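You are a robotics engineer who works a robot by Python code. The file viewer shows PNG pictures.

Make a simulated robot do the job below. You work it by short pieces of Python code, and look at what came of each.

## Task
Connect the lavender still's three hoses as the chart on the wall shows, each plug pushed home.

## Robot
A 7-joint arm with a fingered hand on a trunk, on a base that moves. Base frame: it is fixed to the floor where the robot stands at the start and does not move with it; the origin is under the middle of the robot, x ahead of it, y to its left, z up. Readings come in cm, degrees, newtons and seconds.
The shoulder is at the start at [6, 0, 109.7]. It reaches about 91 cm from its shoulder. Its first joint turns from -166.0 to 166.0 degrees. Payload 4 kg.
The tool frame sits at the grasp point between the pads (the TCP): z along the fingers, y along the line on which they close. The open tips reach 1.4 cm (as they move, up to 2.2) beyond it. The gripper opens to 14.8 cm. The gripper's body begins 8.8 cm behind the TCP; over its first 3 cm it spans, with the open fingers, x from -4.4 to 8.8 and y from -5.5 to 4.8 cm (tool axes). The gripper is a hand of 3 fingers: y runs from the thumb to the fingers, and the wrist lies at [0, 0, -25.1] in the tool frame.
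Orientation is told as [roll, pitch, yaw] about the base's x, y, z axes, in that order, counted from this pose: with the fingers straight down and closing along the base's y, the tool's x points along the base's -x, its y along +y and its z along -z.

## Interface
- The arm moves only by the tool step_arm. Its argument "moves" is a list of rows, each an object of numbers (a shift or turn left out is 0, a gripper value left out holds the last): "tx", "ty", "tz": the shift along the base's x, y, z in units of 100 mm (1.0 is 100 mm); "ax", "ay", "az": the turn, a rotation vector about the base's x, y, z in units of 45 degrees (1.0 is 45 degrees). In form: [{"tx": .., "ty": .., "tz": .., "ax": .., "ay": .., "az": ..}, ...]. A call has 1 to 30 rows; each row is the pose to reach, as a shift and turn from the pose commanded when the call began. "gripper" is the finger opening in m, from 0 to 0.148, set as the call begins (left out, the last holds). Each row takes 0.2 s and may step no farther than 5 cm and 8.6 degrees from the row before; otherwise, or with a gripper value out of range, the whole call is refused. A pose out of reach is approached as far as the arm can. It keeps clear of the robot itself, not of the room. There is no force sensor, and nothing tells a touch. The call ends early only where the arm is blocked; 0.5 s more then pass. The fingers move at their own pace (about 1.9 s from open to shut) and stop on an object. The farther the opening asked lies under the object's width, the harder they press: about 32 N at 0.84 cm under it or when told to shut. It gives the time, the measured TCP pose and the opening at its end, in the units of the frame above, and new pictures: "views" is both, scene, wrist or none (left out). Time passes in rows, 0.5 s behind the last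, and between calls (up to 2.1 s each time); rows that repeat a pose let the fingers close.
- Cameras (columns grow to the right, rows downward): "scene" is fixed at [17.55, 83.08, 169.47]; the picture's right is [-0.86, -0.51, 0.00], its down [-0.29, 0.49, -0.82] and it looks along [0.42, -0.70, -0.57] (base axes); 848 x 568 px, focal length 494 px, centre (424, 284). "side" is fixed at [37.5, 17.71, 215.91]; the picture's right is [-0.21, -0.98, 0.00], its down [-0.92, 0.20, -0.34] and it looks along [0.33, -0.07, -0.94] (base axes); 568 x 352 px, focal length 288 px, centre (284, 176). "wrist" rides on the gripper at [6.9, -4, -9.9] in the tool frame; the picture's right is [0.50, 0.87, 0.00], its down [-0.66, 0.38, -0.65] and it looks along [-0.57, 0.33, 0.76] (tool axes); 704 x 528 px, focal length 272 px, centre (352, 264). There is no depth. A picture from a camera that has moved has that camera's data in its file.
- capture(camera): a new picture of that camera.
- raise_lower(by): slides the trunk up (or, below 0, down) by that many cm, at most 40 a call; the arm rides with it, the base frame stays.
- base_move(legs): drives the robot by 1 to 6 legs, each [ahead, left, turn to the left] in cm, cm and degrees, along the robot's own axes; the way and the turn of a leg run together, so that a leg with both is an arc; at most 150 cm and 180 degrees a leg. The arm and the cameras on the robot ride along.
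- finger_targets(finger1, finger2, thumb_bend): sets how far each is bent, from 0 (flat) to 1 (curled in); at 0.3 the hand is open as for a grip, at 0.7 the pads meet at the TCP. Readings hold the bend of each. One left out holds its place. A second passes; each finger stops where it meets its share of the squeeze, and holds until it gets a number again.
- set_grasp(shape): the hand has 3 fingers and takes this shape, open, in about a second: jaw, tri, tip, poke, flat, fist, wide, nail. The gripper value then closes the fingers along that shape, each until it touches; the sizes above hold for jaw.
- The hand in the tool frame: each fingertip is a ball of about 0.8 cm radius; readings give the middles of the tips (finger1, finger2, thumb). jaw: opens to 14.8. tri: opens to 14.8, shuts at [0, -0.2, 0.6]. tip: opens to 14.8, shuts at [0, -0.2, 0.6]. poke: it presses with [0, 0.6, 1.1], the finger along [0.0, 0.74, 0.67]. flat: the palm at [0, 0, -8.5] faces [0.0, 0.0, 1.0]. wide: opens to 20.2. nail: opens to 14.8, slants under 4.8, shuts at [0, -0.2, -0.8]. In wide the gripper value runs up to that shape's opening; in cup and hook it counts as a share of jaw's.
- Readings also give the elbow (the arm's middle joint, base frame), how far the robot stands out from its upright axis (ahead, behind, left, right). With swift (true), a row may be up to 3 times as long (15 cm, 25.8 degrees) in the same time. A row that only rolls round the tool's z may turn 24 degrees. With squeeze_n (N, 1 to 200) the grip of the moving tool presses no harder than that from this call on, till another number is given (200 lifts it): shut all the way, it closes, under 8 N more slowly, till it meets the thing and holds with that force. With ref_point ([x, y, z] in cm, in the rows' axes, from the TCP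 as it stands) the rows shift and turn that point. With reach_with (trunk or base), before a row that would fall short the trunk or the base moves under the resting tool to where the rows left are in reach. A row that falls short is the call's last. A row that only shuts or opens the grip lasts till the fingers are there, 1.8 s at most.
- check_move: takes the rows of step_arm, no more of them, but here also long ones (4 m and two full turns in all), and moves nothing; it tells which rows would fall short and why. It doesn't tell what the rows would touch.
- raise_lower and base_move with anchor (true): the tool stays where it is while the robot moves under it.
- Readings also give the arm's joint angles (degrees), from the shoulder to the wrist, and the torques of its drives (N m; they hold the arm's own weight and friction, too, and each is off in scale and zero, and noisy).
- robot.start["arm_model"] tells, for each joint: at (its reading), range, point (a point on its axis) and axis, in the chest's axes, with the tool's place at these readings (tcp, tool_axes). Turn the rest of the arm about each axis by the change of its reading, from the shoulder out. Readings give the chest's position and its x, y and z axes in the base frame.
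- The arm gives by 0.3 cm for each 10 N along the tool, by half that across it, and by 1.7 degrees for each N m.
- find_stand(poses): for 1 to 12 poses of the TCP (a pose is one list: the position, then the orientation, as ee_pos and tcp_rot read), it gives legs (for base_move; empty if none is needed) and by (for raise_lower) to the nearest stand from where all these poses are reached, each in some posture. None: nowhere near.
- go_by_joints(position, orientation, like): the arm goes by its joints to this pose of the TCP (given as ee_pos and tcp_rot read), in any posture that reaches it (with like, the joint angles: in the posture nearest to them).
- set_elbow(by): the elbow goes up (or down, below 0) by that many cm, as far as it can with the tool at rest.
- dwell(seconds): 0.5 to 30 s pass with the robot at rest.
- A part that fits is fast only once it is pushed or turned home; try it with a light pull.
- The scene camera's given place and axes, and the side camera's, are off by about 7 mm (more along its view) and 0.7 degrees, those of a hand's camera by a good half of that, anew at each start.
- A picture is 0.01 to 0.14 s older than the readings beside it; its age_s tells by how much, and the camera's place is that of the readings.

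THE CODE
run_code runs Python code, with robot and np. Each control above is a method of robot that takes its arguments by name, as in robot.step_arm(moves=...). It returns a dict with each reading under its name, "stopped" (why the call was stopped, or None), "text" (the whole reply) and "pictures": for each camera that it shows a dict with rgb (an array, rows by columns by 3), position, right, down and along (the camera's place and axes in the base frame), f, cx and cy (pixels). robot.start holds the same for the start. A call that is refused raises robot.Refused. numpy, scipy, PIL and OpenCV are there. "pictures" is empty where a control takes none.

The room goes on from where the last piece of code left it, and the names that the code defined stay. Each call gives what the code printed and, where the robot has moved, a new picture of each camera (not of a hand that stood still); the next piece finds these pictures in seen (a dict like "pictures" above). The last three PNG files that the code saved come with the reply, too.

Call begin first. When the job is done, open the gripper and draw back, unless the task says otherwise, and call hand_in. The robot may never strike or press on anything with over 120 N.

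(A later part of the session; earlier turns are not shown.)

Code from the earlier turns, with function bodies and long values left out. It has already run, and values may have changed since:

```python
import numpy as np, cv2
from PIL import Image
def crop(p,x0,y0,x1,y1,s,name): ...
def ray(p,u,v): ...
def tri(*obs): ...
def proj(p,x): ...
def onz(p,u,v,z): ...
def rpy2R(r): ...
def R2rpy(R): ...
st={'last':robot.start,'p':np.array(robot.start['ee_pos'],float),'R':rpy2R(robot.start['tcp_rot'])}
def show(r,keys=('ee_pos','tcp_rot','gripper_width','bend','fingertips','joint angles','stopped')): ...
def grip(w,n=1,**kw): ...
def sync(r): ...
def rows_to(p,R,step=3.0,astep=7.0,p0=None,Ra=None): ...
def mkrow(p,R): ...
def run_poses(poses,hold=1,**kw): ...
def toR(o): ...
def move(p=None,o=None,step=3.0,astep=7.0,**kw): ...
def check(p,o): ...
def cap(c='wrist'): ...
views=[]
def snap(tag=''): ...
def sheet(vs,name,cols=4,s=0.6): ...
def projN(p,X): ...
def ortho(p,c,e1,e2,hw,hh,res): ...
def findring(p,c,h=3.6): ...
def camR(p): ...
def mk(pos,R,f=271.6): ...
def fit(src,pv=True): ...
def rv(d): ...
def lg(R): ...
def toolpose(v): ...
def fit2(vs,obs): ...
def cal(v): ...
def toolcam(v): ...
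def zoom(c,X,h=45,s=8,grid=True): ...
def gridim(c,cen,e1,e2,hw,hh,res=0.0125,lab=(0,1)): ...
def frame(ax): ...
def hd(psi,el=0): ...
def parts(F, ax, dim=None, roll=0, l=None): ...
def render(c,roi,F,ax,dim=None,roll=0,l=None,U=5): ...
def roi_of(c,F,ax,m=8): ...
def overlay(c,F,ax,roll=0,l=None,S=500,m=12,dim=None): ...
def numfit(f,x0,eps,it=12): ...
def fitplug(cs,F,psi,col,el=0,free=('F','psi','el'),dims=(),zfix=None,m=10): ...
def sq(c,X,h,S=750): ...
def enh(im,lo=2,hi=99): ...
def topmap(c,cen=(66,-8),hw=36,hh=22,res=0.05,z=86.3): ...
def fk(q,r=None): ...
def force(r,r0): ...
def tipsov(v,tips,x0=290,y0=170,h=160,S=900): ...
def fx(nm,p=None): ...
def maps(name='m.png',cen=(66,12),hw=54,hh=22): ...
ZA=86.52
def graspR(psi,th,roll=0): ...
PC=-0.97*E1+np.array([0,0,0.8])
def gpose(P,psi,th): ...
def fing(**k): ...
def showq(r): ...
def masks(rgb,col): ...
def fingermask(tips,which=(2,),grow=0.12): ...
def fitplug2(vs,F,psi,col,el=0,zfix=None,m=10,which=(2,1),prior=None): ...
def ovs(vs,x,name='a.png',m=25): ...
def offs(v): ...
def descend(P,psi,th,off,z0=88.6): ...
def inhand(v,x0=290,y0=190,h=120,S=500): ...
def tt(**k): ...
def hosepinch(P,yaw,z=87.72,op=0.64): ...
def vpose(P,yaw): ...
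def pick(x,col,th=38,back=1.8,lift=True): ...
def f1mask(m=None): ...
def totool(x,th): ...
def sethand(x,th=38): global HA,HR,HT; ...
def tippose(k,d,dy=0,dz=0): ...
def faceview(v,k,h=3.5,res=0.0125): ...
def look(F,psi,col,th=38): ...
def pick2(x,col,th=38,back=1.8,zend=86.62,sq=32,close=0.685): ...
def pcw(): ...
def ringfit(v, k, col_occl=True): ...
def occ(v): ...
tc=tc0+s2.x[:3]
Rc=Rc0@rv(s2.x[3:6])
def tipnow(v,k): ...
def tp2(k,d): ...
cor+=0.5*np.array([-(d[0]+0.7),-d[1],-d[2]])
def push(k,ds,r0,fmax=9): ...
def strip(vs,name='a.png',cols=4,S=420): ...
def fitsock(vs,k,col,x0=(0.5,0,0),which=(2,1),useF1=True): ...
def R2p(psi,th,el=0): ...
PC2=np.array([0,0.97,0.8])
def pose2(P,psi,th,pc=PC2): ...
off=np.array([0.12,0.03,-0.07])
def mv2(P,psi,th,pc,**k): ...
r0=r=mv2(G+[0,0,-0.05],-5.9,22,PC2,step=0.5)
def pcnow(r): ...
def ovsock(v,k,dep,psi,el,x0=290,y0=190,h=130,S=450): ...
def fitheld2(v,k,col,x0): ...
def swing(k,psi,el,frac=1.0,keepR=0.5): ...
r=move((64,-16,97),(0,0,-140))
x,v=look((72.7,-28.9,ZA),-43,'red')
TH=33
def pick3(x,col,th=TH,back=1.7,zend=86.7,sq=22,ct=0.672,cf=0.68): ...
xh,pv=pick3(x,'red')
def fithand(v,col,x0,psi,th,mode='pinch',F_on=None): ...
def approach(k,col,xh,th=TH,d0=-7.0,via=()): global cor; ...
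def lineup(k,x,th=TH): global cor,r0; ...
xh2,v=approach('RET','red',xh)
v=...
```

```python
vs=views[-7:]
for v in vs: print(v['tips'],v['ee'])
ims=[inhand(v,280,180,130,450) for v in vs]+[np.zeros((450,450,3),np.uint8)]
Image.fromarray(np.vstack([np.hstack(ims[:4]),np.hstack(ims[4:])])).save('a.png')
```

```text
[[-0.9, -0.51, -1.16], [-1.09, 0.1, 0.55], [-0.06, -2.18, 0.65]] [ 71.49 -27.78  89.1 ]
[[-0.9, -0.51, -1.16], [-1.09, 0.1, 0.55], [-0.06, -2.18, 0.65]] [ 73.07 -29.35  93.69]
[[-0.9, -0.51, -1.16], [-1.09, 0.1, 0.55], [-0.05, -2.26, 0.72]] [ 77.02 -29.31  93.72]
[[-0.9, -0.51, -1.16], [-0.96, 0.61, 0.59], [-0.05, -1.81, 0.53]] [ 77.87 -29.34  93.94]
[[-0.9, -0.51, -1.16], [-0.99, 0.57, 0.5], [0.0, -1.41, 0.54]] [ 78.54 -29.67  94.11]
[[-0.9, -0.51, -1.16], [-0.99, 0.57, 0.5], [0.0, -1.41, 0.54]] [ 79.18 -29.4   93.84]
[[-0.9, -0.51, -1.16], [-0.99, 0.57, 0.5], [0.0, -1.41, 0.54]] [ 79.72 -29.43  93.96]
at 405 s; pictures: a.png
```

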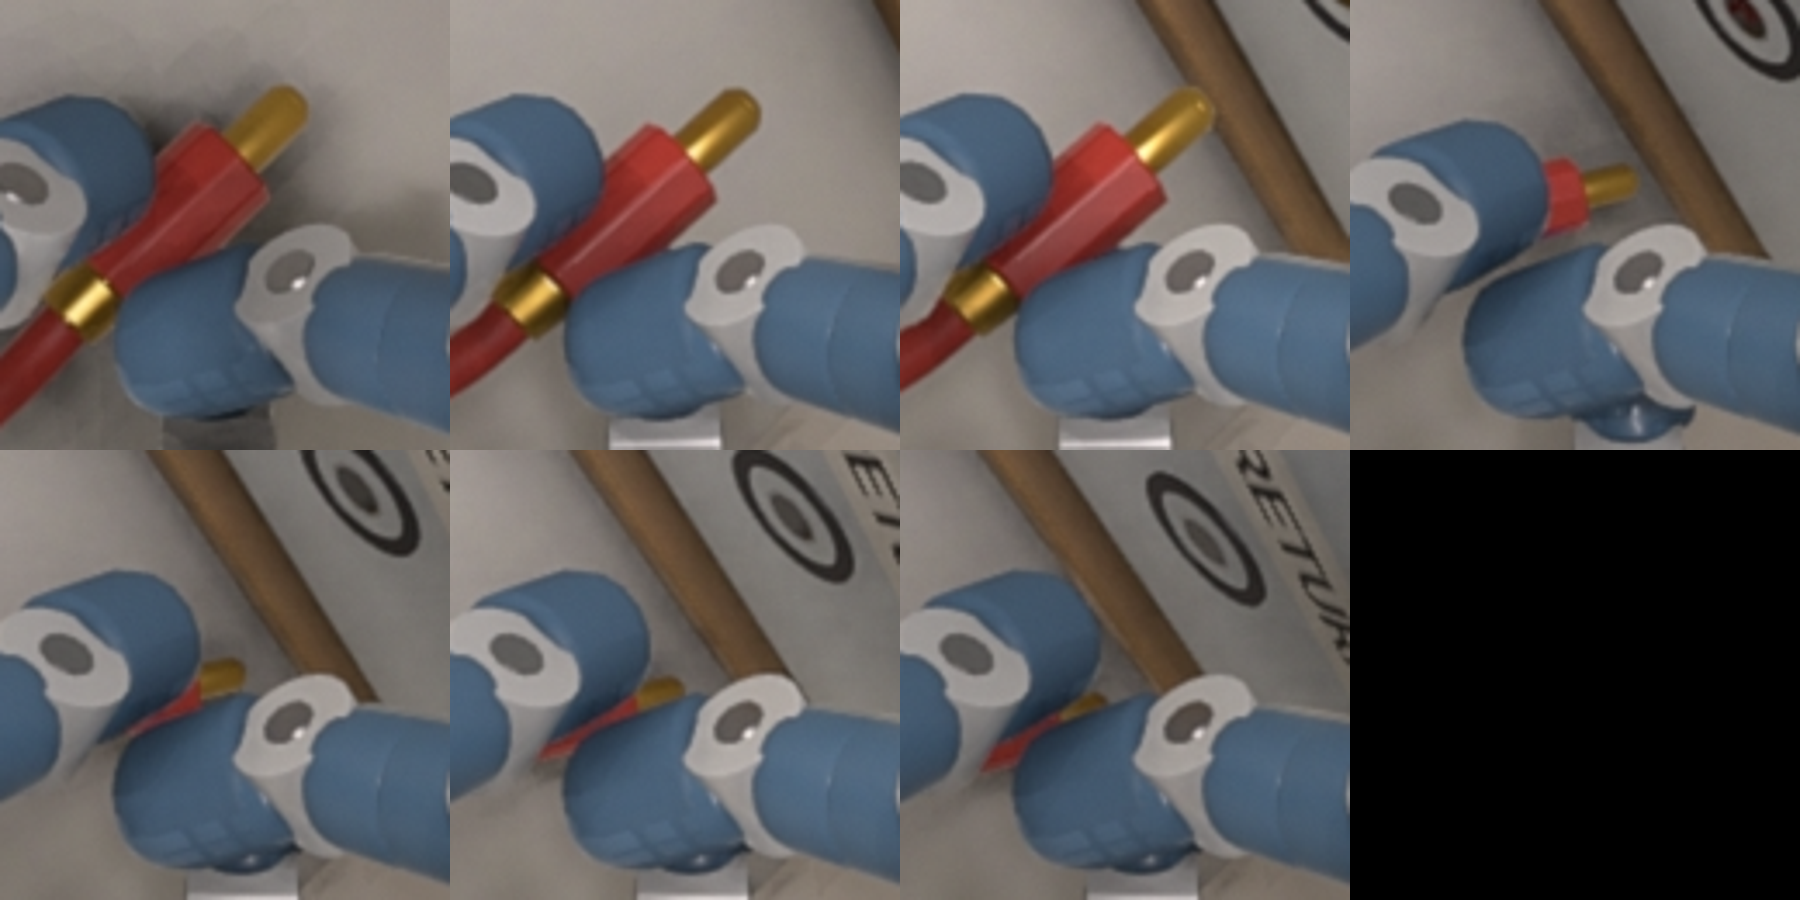

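```python
r=move(st['p']+[-6,0,2],step=2)
def cfg12(op=0.64):
    fing(thumb_bend=0.55,finger1=0.6,finger2=0.6);fing(finger1=op,finger2=op);fing(thumb_bend=1.0);st['last']=robot.dwell(seconds=1.0);print(st['last']['fingertips'])
cfg12()
r=move((68,-20,97),(0,0,-90));r=move((69,-20,96),(0,0,-20));showq(r);v=snap()
Image.fromarray(topmap(cal(v),(71,-23),14,10,0.02,86.2)).save('a.png');maps()
```

```text
[[1.73, 0.98, 0.56], [-1.63, 0.99, 0.58], [0.02, 2.63, -4.29]]
[69.13, -19.97, 95.93] [-0.4, -0.3, -19.8] q [24.1, 39.6, 7.9, 54.2, -5.5, 86.4, -87.9] elbow [38.19, -9.23, 119.21] trunk [-39.1, 19.9] None
at 415 s; pictures: scene, wrist, side, a.png, m.png
```

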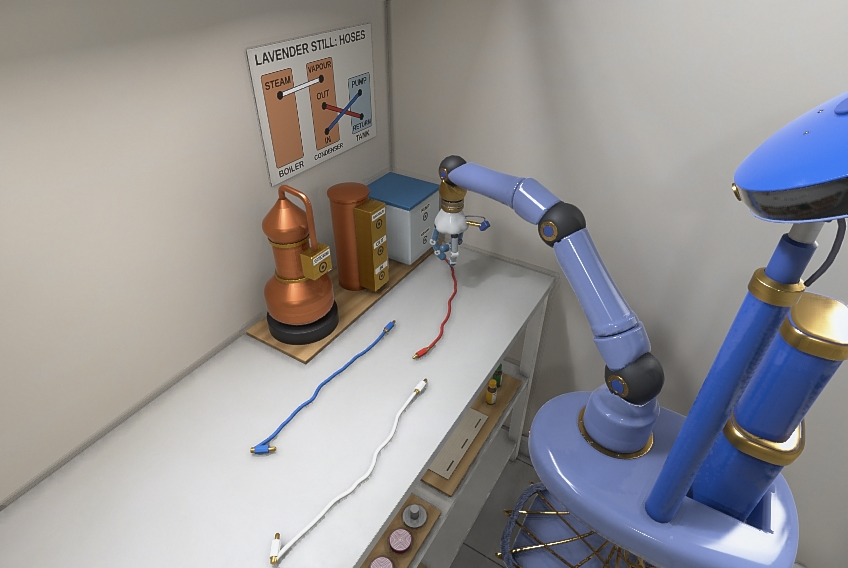

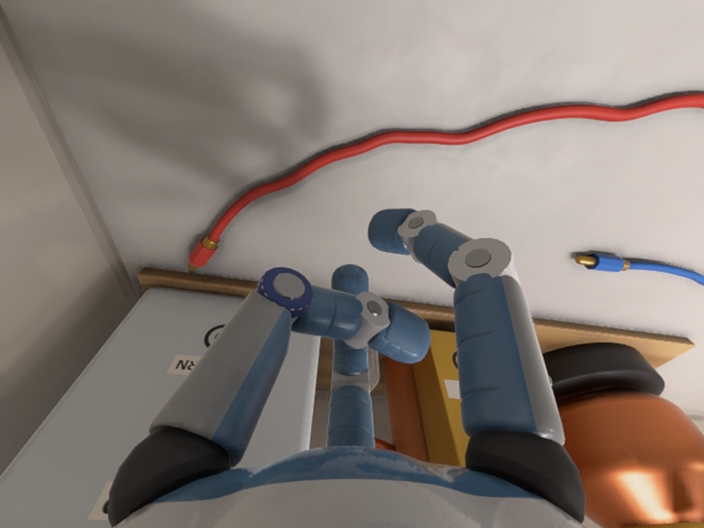

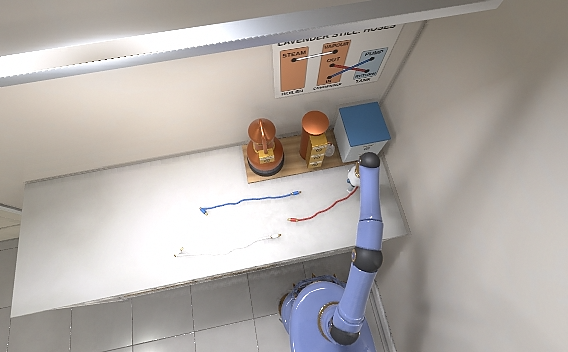

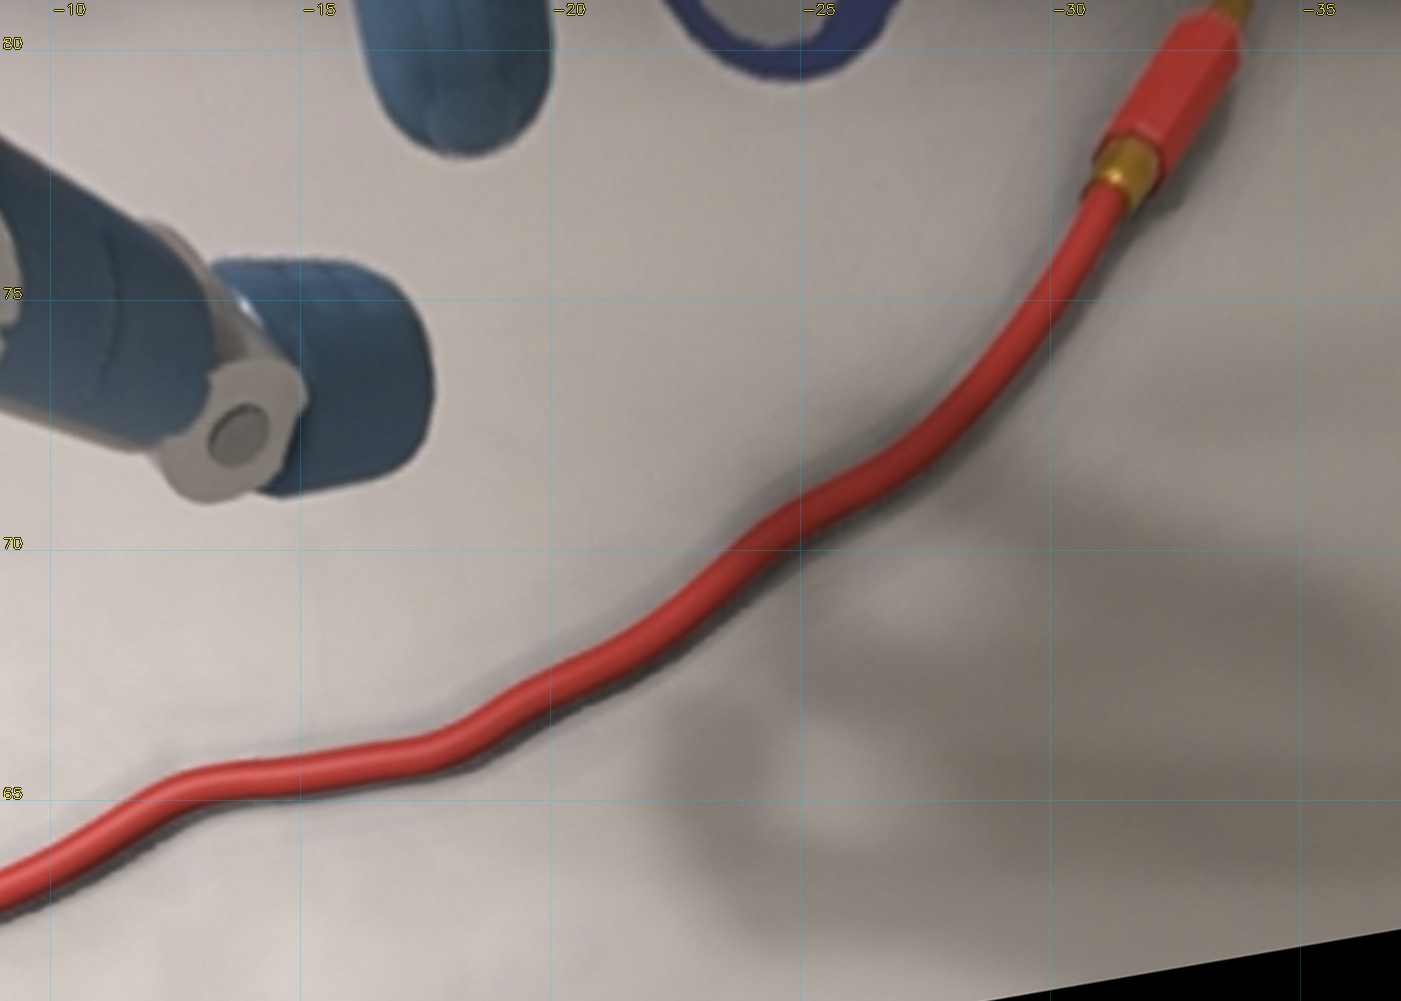

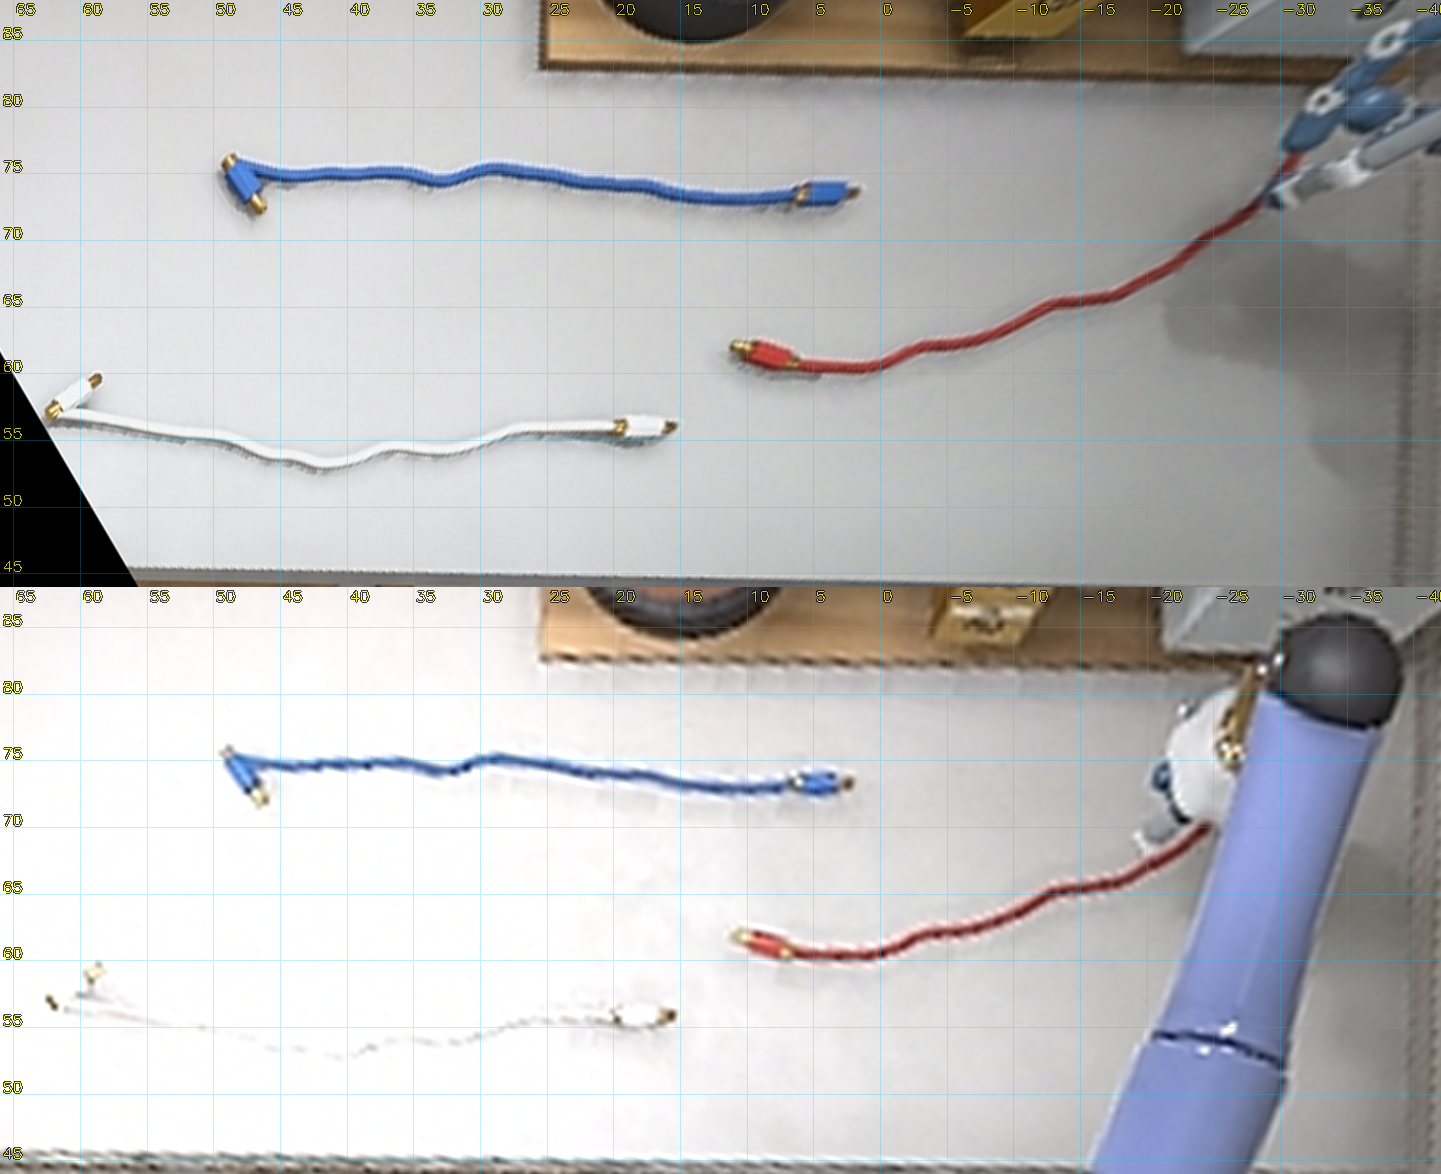

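```python
hosepinch((69.2,-23.1),40)
r=move(st['p']+[0,0,0.5],step=0.5);r=move(st['p']+[-4,6,0],(0,0,25),step=1);r=move(st['p']+[-1,16,0],(0,0,5),step=1);r=move(st['p']+[0,0,-0.4],step=1)
r=fing(finger1=0.64,finger2=0.64);r=move(st['p']+[0,0,7],step=2)
r=fing(finger1=0.612,finger2=0.612)
r=move((66,-2,96),(0,0,-80));r=move(*pose2((69,-2,93),-70,15));showq(r);v=snap()
Image.fromarray(topmap(cal(v),(70,0),18,10,0.025,86.3)).save('a.png');maps()
```

```text
[[0.9, 0.52, 0.66], [-1.02, 0.53, 0.71]] [ 0.83 -0.39 -0.53]
[68.59, -0.9, 93.44] [14.9, -0.1, -159.8] q [-18.8, 28.4, -18.6, 79.9, -5.9, 68.5, 74.4] elbow [34.58, 5.21, 123.31] trunk [-39.1, 19.9] None
at 440 s; pictures: scene, wrist, side, a.png, m.png
```

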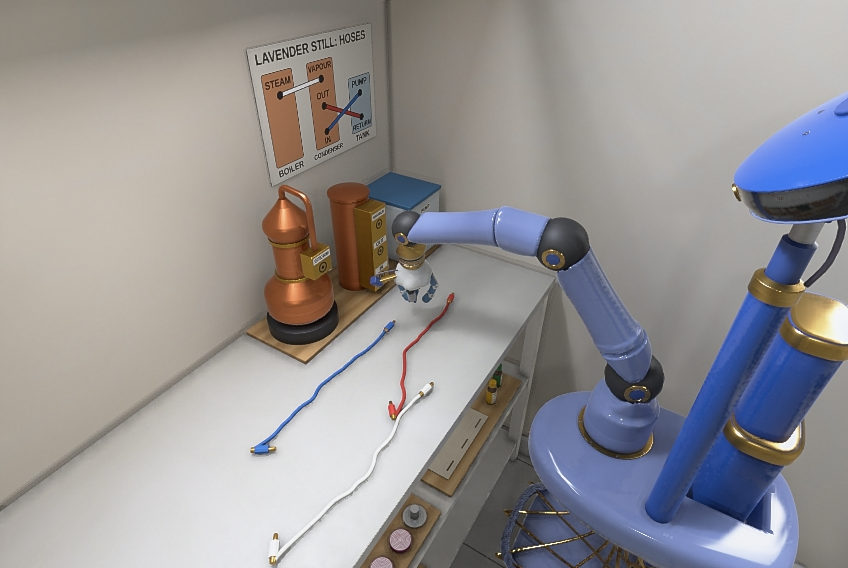

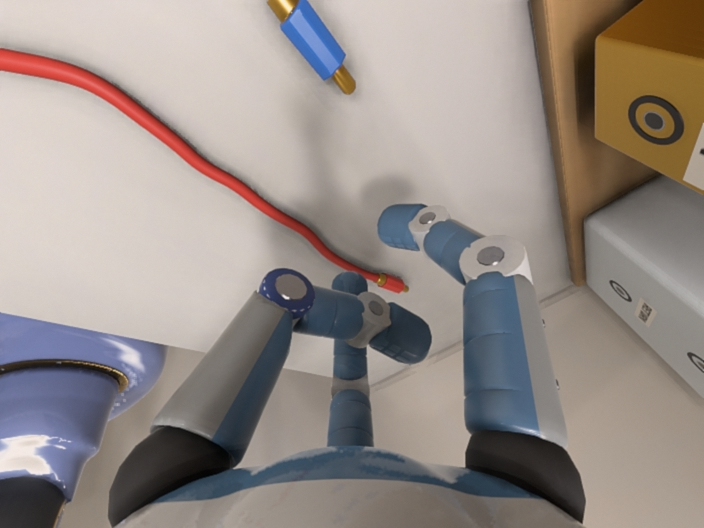

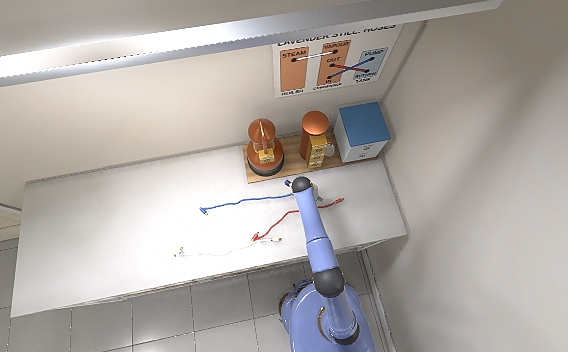

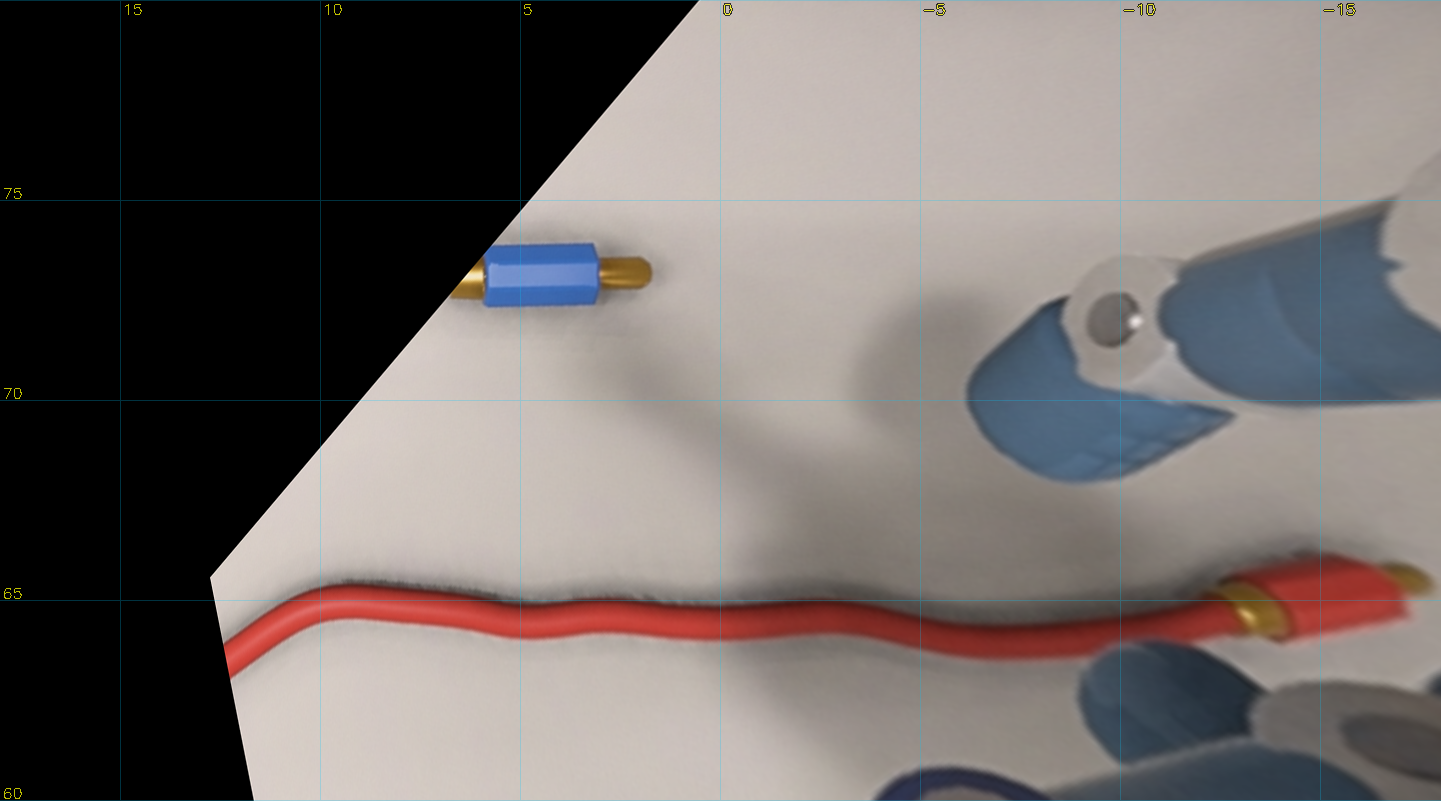

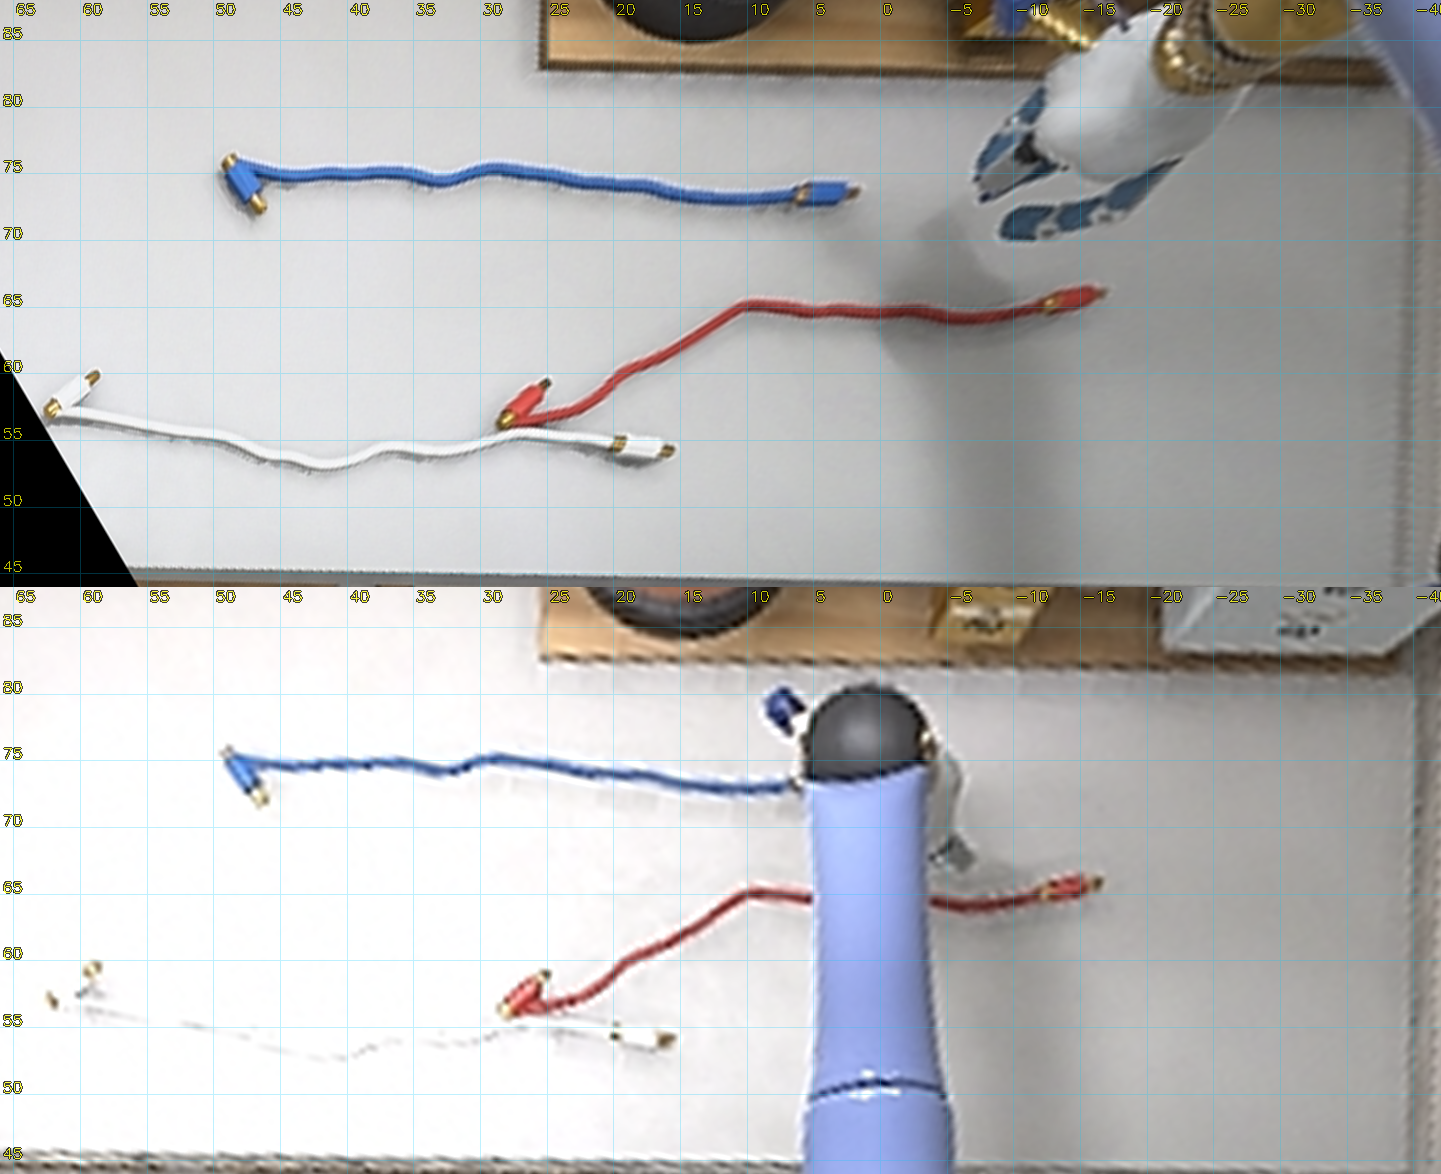

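```python
vB=v
def look2(F,psi,col,th=15,h=5.0,dl=-1.5,dn=2.5):
    l=np.cross([0,0,1],hd(psi))
    r=move(*pose2(np.array(F)+dn*hd(psi)+dl*l+[0,0,h],psi,th),step=2);v=snap()
    x,e,sd=fitplug2([v],F,psi,col,zfix=ZA,which=(0,1));print('look',x,round(e));return x,v
xB,v1=look2((73.2,3.1,ZA),-89,'blue',dl=-3)
xR,v2=look2((65.7,-15.4,ZA),-77,'red')
a=enh(gridim(cal(vB),(73.2,4.5,87.2),(0,-1,0),(-1,0,0),2.5,2.5,0.01))[:500,:500]
Image.fromarray(np.hstack([a,overlay(cal(v1),xB[:3],hd(xB[3])),overlay(cal(v2),xR[:3],hd(xR[3]))])).save('a.png');print(cal(vB)['position'])
```

```text
look [ 73.13   3.38  86.53 -88.28  -0.17] 114
look [ 65.48 -15.17  86.52 -78.96  -0.28] 90
[ 73.22   7.8  102.22]
at 444 s; pictures: scene, wrist, side, a.png
```

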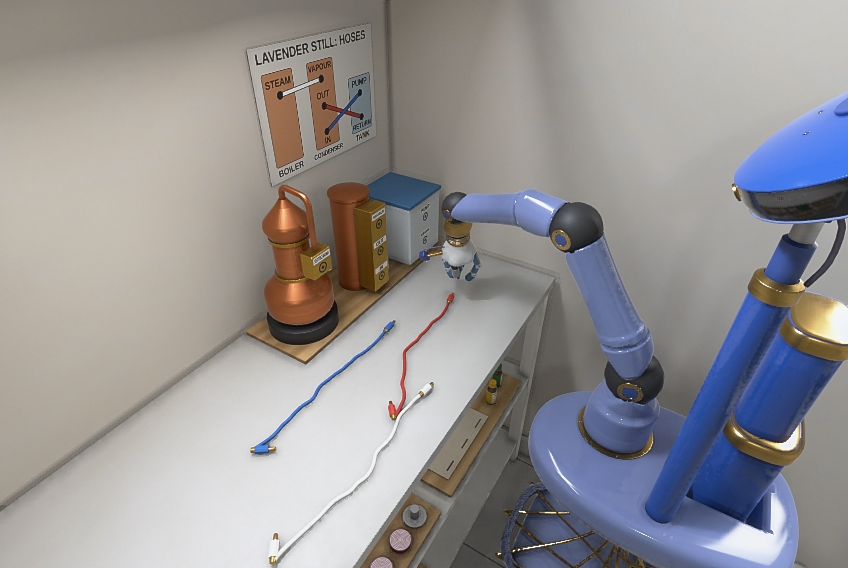

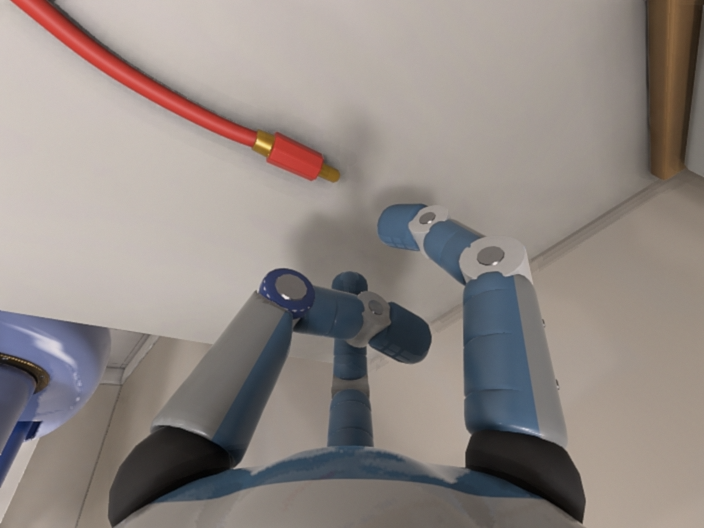

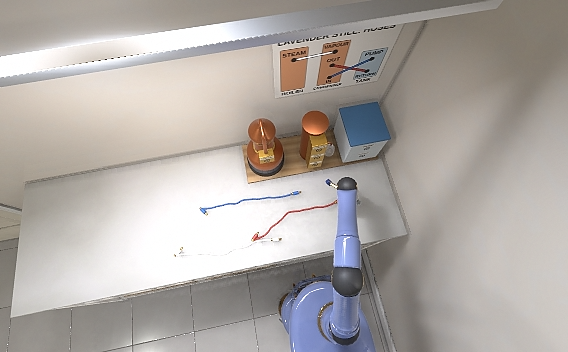

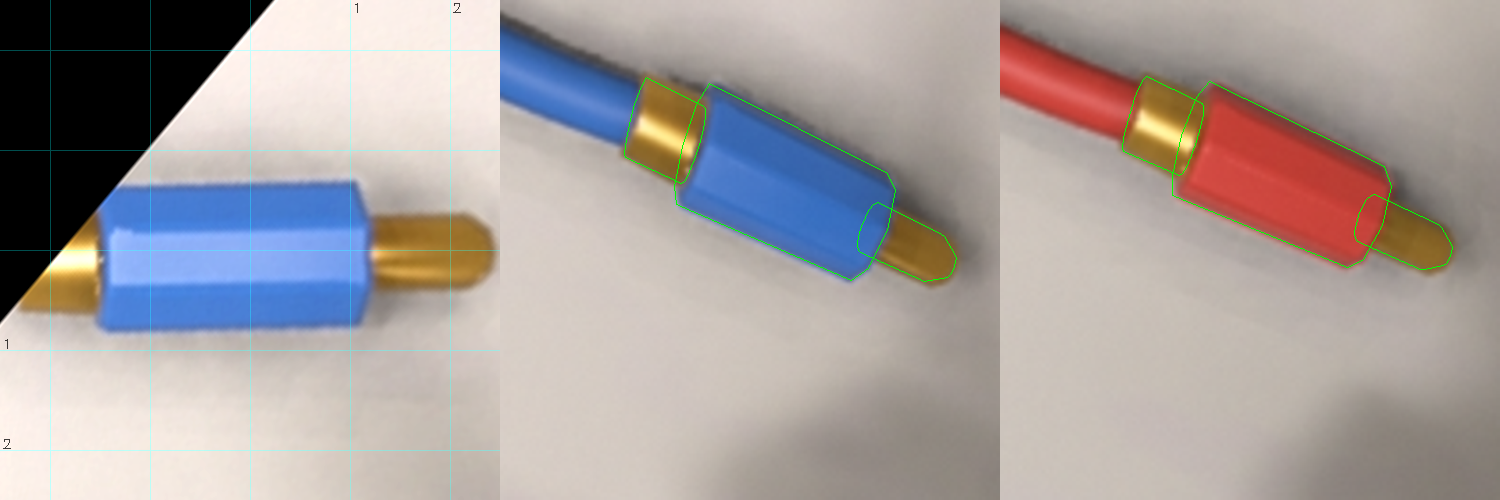

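```python
TH2=18
def ih2(v,S=450): return inhand(v,305,195,120,S)
def sheet2(ims,cols=4,name='a.png'):
    ims=list(ims)
    while len(ims)%cols: ims.append(ims[0]*0)
    Image.fromarray(np.vstack([np.hstack(ims[i:i+cols]) for i in range(0,len(ims),cols)])).save(name)
def sep(r): T=np.array(r['fingertips']);return round(float(np.linalg.norm(T[0]-T[1])),2)
def pickS2(x,back=1.7,th=TH2,sq=16,close=0.672):
    global off
    psi=x[3];P=x[:3]-back*hd(psi)
    r=move(*pose2((P[0],P[1],89.3),psi,th),step=1.5);off=offs(snap())
    go=lambda z: mv2((P[0],P[1],z),psi,th,PC2,step=0.8)
    go(88.0);r0=go(87.3);r=go(87.0);vs=[snap()]
    r=fing(finger1=0.643,finger2=0.643)
    for z in (86.87,86.77,86.68):
        r=go(z);F=force(r,r0);print(z,np.array(r['ee_pos'])+st['R']@PC2,F)
        if F[2]<-4.5: break
    robot.step_arm(moves=[{'tx':0}],squeeze_n=sq)
    r=fing(finger1=close,finger2=close);print(r['fingertips'][:2],sep(r));vs.append(snap())
    r=move(st['p']+[0,0,2.0],step=0.5);print(r['fingertips'][:2],sep(r));vs.append(snap())
    return vs
vs=pickS2(xR)
def held(): return sep(st['last'])>2.3
if held():
    Q=xB[:3]-1.33*hd(xB[3]);pc=pcnow(st['last'])
    r=mv2((Q[0],Q[1],89.0),xB[3],TH2,pc,step=1.5,astep=4);print(sep(r));showq(r);v=snap();vs.append(v);off=offs(v);print(off)
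sheet2([ih2(v) for v in vs])
```

```text
86.87 [ 65.19 -13.45  86.76] [-1.24  0.58 -0.58]
86.77 [ 65.18 -13.42  86.72] [-0.22  0.57 -1.64]
86.68 [ 65.22 -13.43  86.72] [-1.19  0.34 -3.3 ]
[[1.38, 0.75, 0.82], [-1.39, 0.83, 0.79]] 2.77
[[1.31, 1.03, 0.68], [-1.42, 0.5, 0.67]] 2.78
2.74
[73.1, 5.93, 89.46] [18.0, 0.1, -178.3] q [-24.2, 45.7, -21.2, 58.9, -2.8, 79.6, 97.3] elbow [40.87, 9.37, 116.8] trunk [-39.1, 19.9] None
[ 0.16  0.05 -0.15]
at 457 s; pictures: scene, wrist, side, a.png
```

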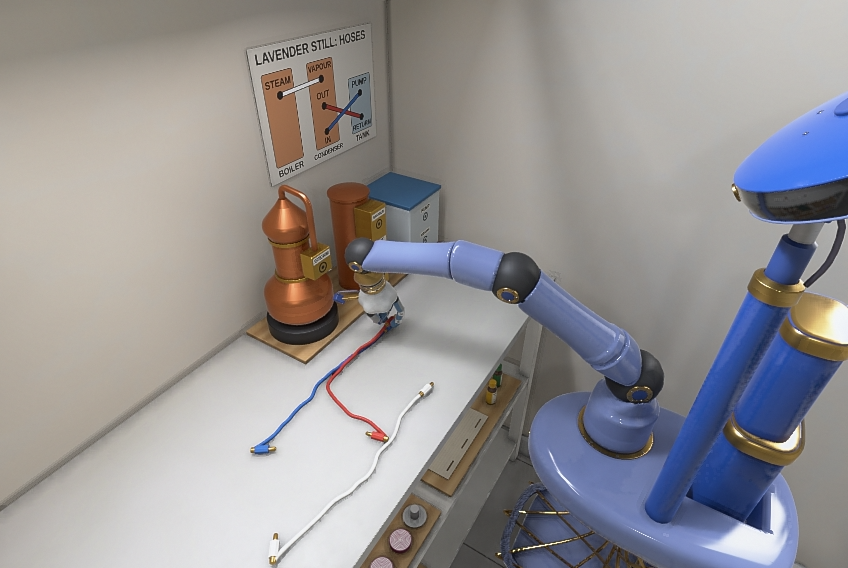

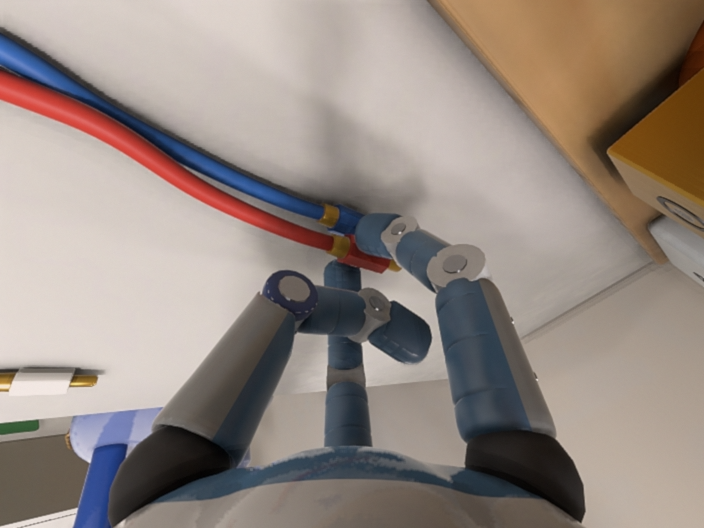

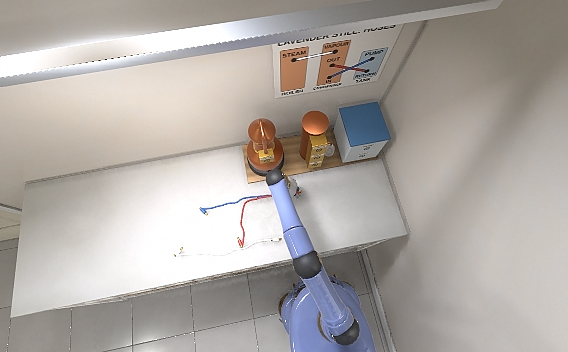

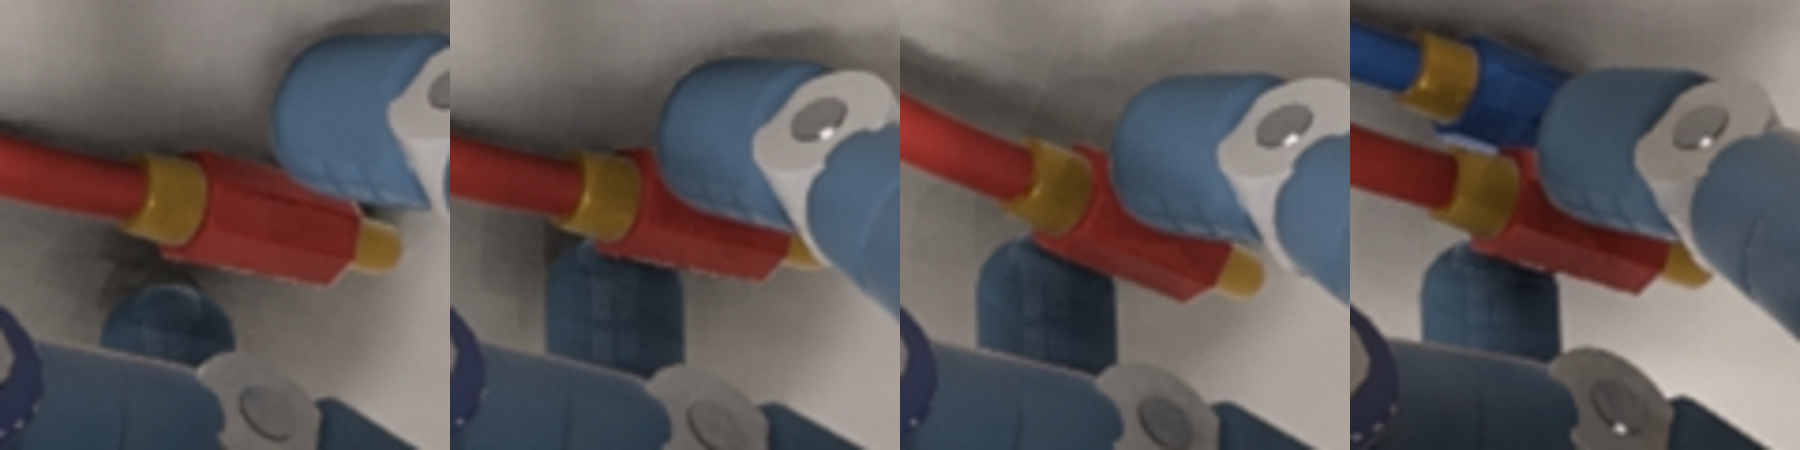

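```python
print(st['last']['fingertips'])
def seat(Q,psi,ztop,th=TH2,sq=32,close=0.68,dz=-0.22):
    # ztop: height of the held plug's axis when it rests on the support
    pc=pcnow(st['last']);vs=[]
    r0=mv2((Q[0],Q[1],ztop+0.75),psi,th,pc,step=0.4)
    for z in (0.45,0.3,0.15):
        r=mv2((Q[0],Q[1],ztop+z),psi,th,pc,step=0.4);F=force(r,r0);print(z,F,r['fingertips'][:2])
        if F[2]<-3: break
    vs.append(snap())
    r=fing(finger1=0.648,finger2=0.648);print(r['fingertips'][:2],sep(r),force(r,r0));vs.append(snap())
    Qn=np.array(Q)+0.1*hd(psi)
    r=mv2((Qn[0],Qn[1],ztop+dz),psi,th,PC2,step=0.3);print(force(r,r0),np.array(r['ee_pos'])+st['R']@PC2,r['fingertips'][:2]);vs.append(snap())
    robot.step_arm(moves=[{'tx':0}],squeeze_n=sq)
    r=fing(finger1=0.66,finger2=0.66);print(r['fingertips'][:2],sep(r),force(r,r0));vs.append(snap())
    r=move(st['p']+[0,0,0.15],step=0.3)
    r=fing(finger1=close,finger2=close);print(r['fingertips'][:2],sep(r),force(r,r0));vs.append(snap())
    r=move(st['p']+[0,0,0.8],step=0.3);print(r['fingertips'][:2],sep(r));vs.append(snap())
    sheet2([ih2(v) for v in vs],3);return vs
vs=seat(Q,xB[3],ZA+1.42)
```

```text
[[1.12, 0.57, 0.67], [-1.62, 0.43, 0.68], [0.01, 2.89, -3.8]]
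0.45 [-1.26  0.11  0.64] [[1.12, 0.57, 0.67], [-1.62, 0.43, 0.68]]
0.3 [-0.86  0.41 -1.92] [[1.12, 0.57, 0.67], [-1.62, 0.43, 0.68]]
0.15 [-0.28 -0.13 -0.55] [[1.57, 0.86, 0.54], [-1.29, 0.31, 0.59]]
[[1.76, 0.97, 0.52], [-1.61, 1.01, 0.64]] 3.37 [-0.65  0.3   0.49]
[-0.95  0.16  0.83] [73.    4.58 87.65] [[1.76, 0.97, 0.52], [-1.61, 1.04, 0.59]]
[[1.38, 0.66, 0.67], [-1.29, 0.71, 0.61]] 2.67 [-0.65  0.22 -0.01]
[[1.13, 0.48, 0.74], [-1.16, 0.34, 0.83]] 2.3 [-0.72  0.25 -1.01]
[[1.13, 0.48, 0.74], [-1.16, 0.34, 0.83]] 2.3
at 466 s; pictures: scene, wrist, side, a.png
```

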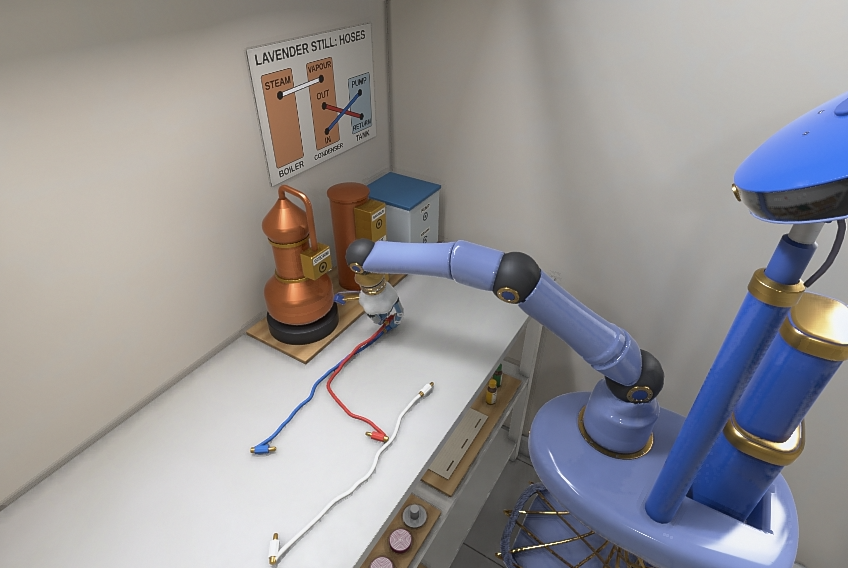

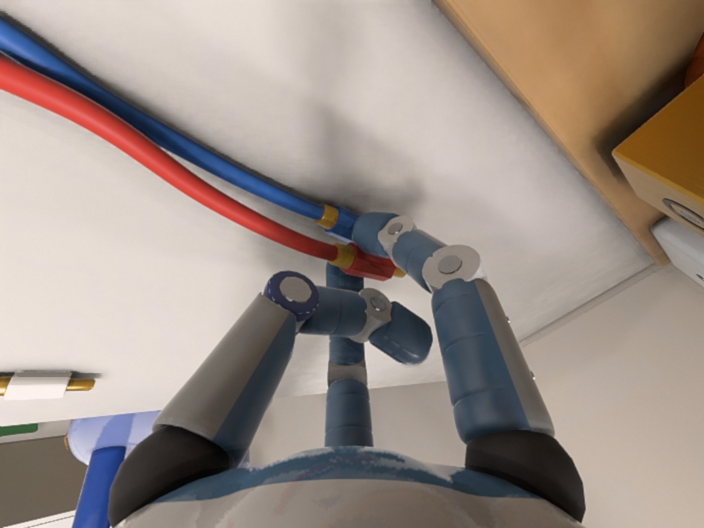

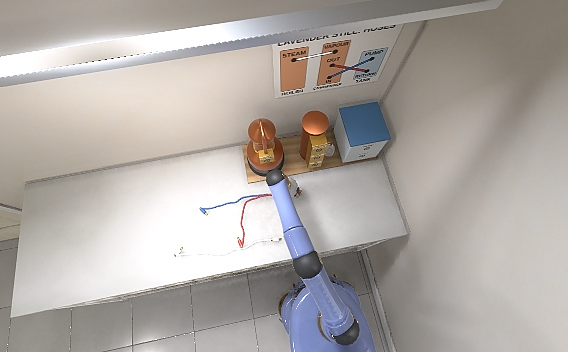

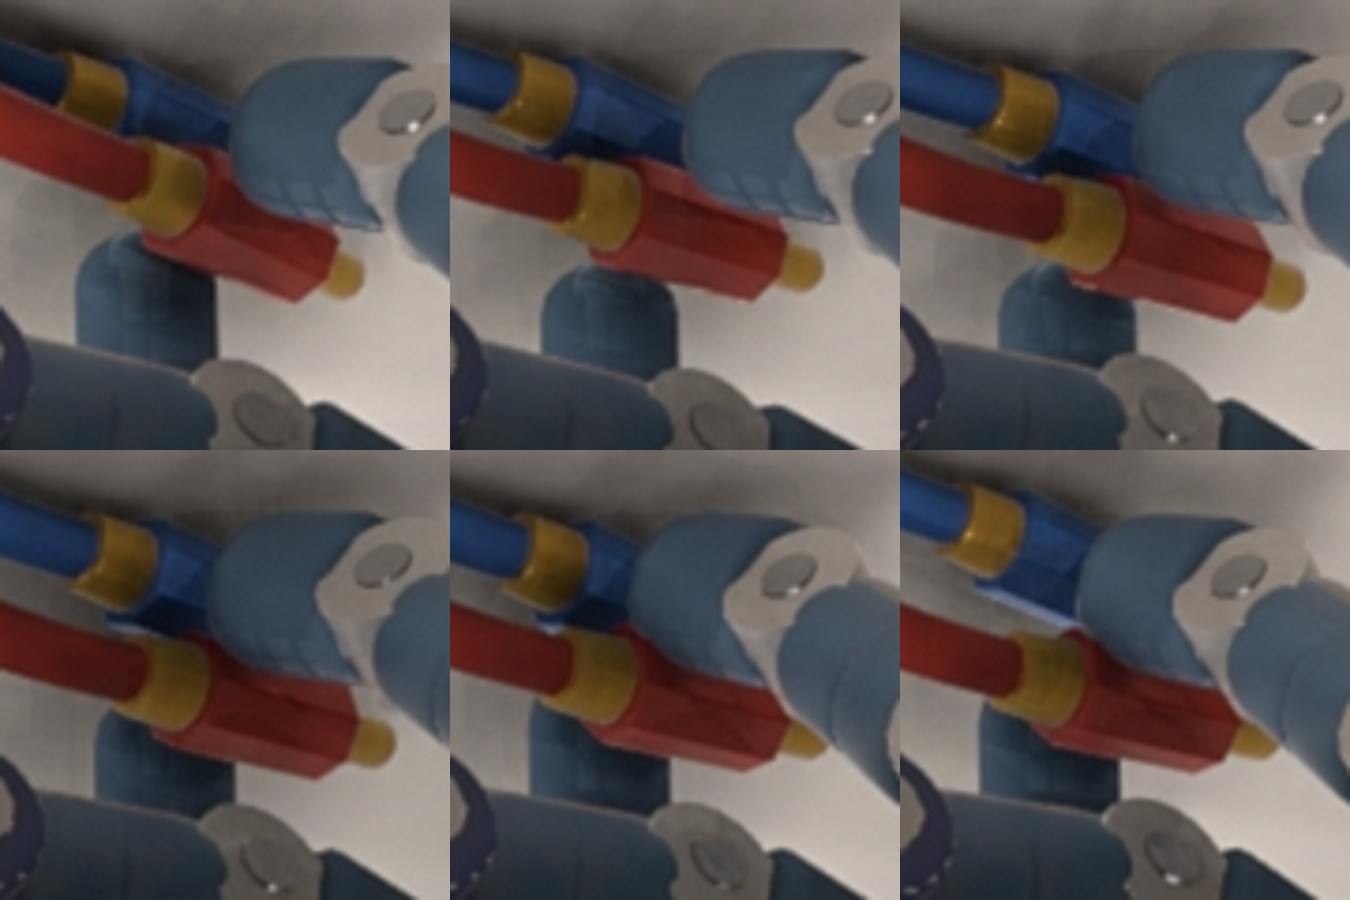

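```python
def fithand2(v,col,x0,th=TH2,yawprior=True,extra=None):
    R=R2p(0,th);tp=-R@PC2;c=mk(tp+R@tc,R@Rc);c['rgb']=v['rgb']
    T=np.array(v['tips']);t1=tp+R@T[0];t2=tp+R@T[1];mid=(t1+t2)/2;dl=t1-t2;yaw=np.degrees(np.arctan2(-dl[0],dl[1]))
    roi=(300,215,425,300);fm=fingermask(v['tips'],(0,),0.1)
    if extra is not None: fm=np.maximum(fm,extra)
    w=1.0-fm[roi[1]:roi[3],roi[0]:roi[2]]
    b,bd=[None if q is None else cv2.GaussianBlur(q,(0,0),0.6) for q in masks(v['rgb'][roi[1]:roi[3],roi[0]:roi[2]],col)]
    if col=='blue':
        f_=v['rgb'][roi[1]:roi[3],roi[0]:roi[2]].astype(np.float32);bd=cv2.GaussianBlur(np.clip(((f_[...,2]-f_[...,1])/(f_.max(-1)+8)-0.02)/0.36,0,1),(0,0),0.6)
        w=w*(1-fingermask(v['tips'],(1,),0.1)[roi[1]:roi[3],roi[0]:roi[2]]*0.999)
    x=np.array(x0,float)
    for rad in (21,7):
        w2=w*cv2.dilate((render(c,roi,x[:3],hd(x[3],x[4]))[...,:2].sum(-1)>0.3).astype(np.uint8),np.ones((rad,rad),np.uint8))
        def f(x):
            a=hd(x[3],x[4]);im=render(c,roi,x[:3],a);out=[((im[...,0]-b)*w2).ravel()]
            if bd is not None: out.append(((im[...,1]-bd)*w2*(1-cv2.dilate(im[...,2],np.ones((7,7))))).ravel()*0.8)
            q=x[:3]+a*((mid-x[:3])@a)
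            out.append([(q[1]-mid[1])/0.06*2,(x[3]-yaw)/(3 if yawprior else 30)*2,x[4]/10*2]);return np.concatenate(out)
        x,e,sd=numfit(f,x,[.03]*3+[1,1.5],12)
    a=hd(x[3],x[4]);q=x[:3]+a*((mid-x[:3])@a)
    info=dict(e=round(e,1),behind=round(float((x[:3]-mid)@a),2),tips_above=round(float(mid[2]-q[2]),2),yaw=round(float(yaw),1),sep=round(float(np.linalg.norm(dl)),2))
    return x,info,c
ims=[]
for v in vs[1:]:
    x,info,c=fithand2(v,'red',[1.5,0,0.2,0,0]);print(x,info);ims.append(overlay(c,x[:3],hd(x[3],x[4]),S=450))
sheet2(ims,3)
```

```text
[ 1.38 -0.11  0.14 -6.25 -1.91] {'e': 59.4, 'behind': 1.44, 'tips_above': 0.03, 'yaw': 1.3, 'sep': 3.37}
[ 1.86 -0.11  0.45 -5.3  -0.1 ] {'e': 53.8, 'behind': 1.91, 'tips_above': -0.21, 'yaw': 1.5, 'sep': 3.37}
[ 1.59 -0.1   0.61 -4.29 -0.36] {'e': 36.5, 'behind': 1.91, 'tips_above': -0.55, 'yaw': 0.6, 'sep': 2.67}
[ 1.34 -0.15  0.47 -4.07 -0.73] {'e': 28.2, 'behind': 1.87, 'tips_above': -0.65, 'yaw': -2.6, 'sep': 2.3}
[ 1.3  -0.13  0.51 -3.74 -0.87] {'e': 28.3, 'behind': 1.83, 'tips_above': -0.7, 'yaw': -2.6, 'sep': 2.3}
at 466 s; pictures: a.png
```

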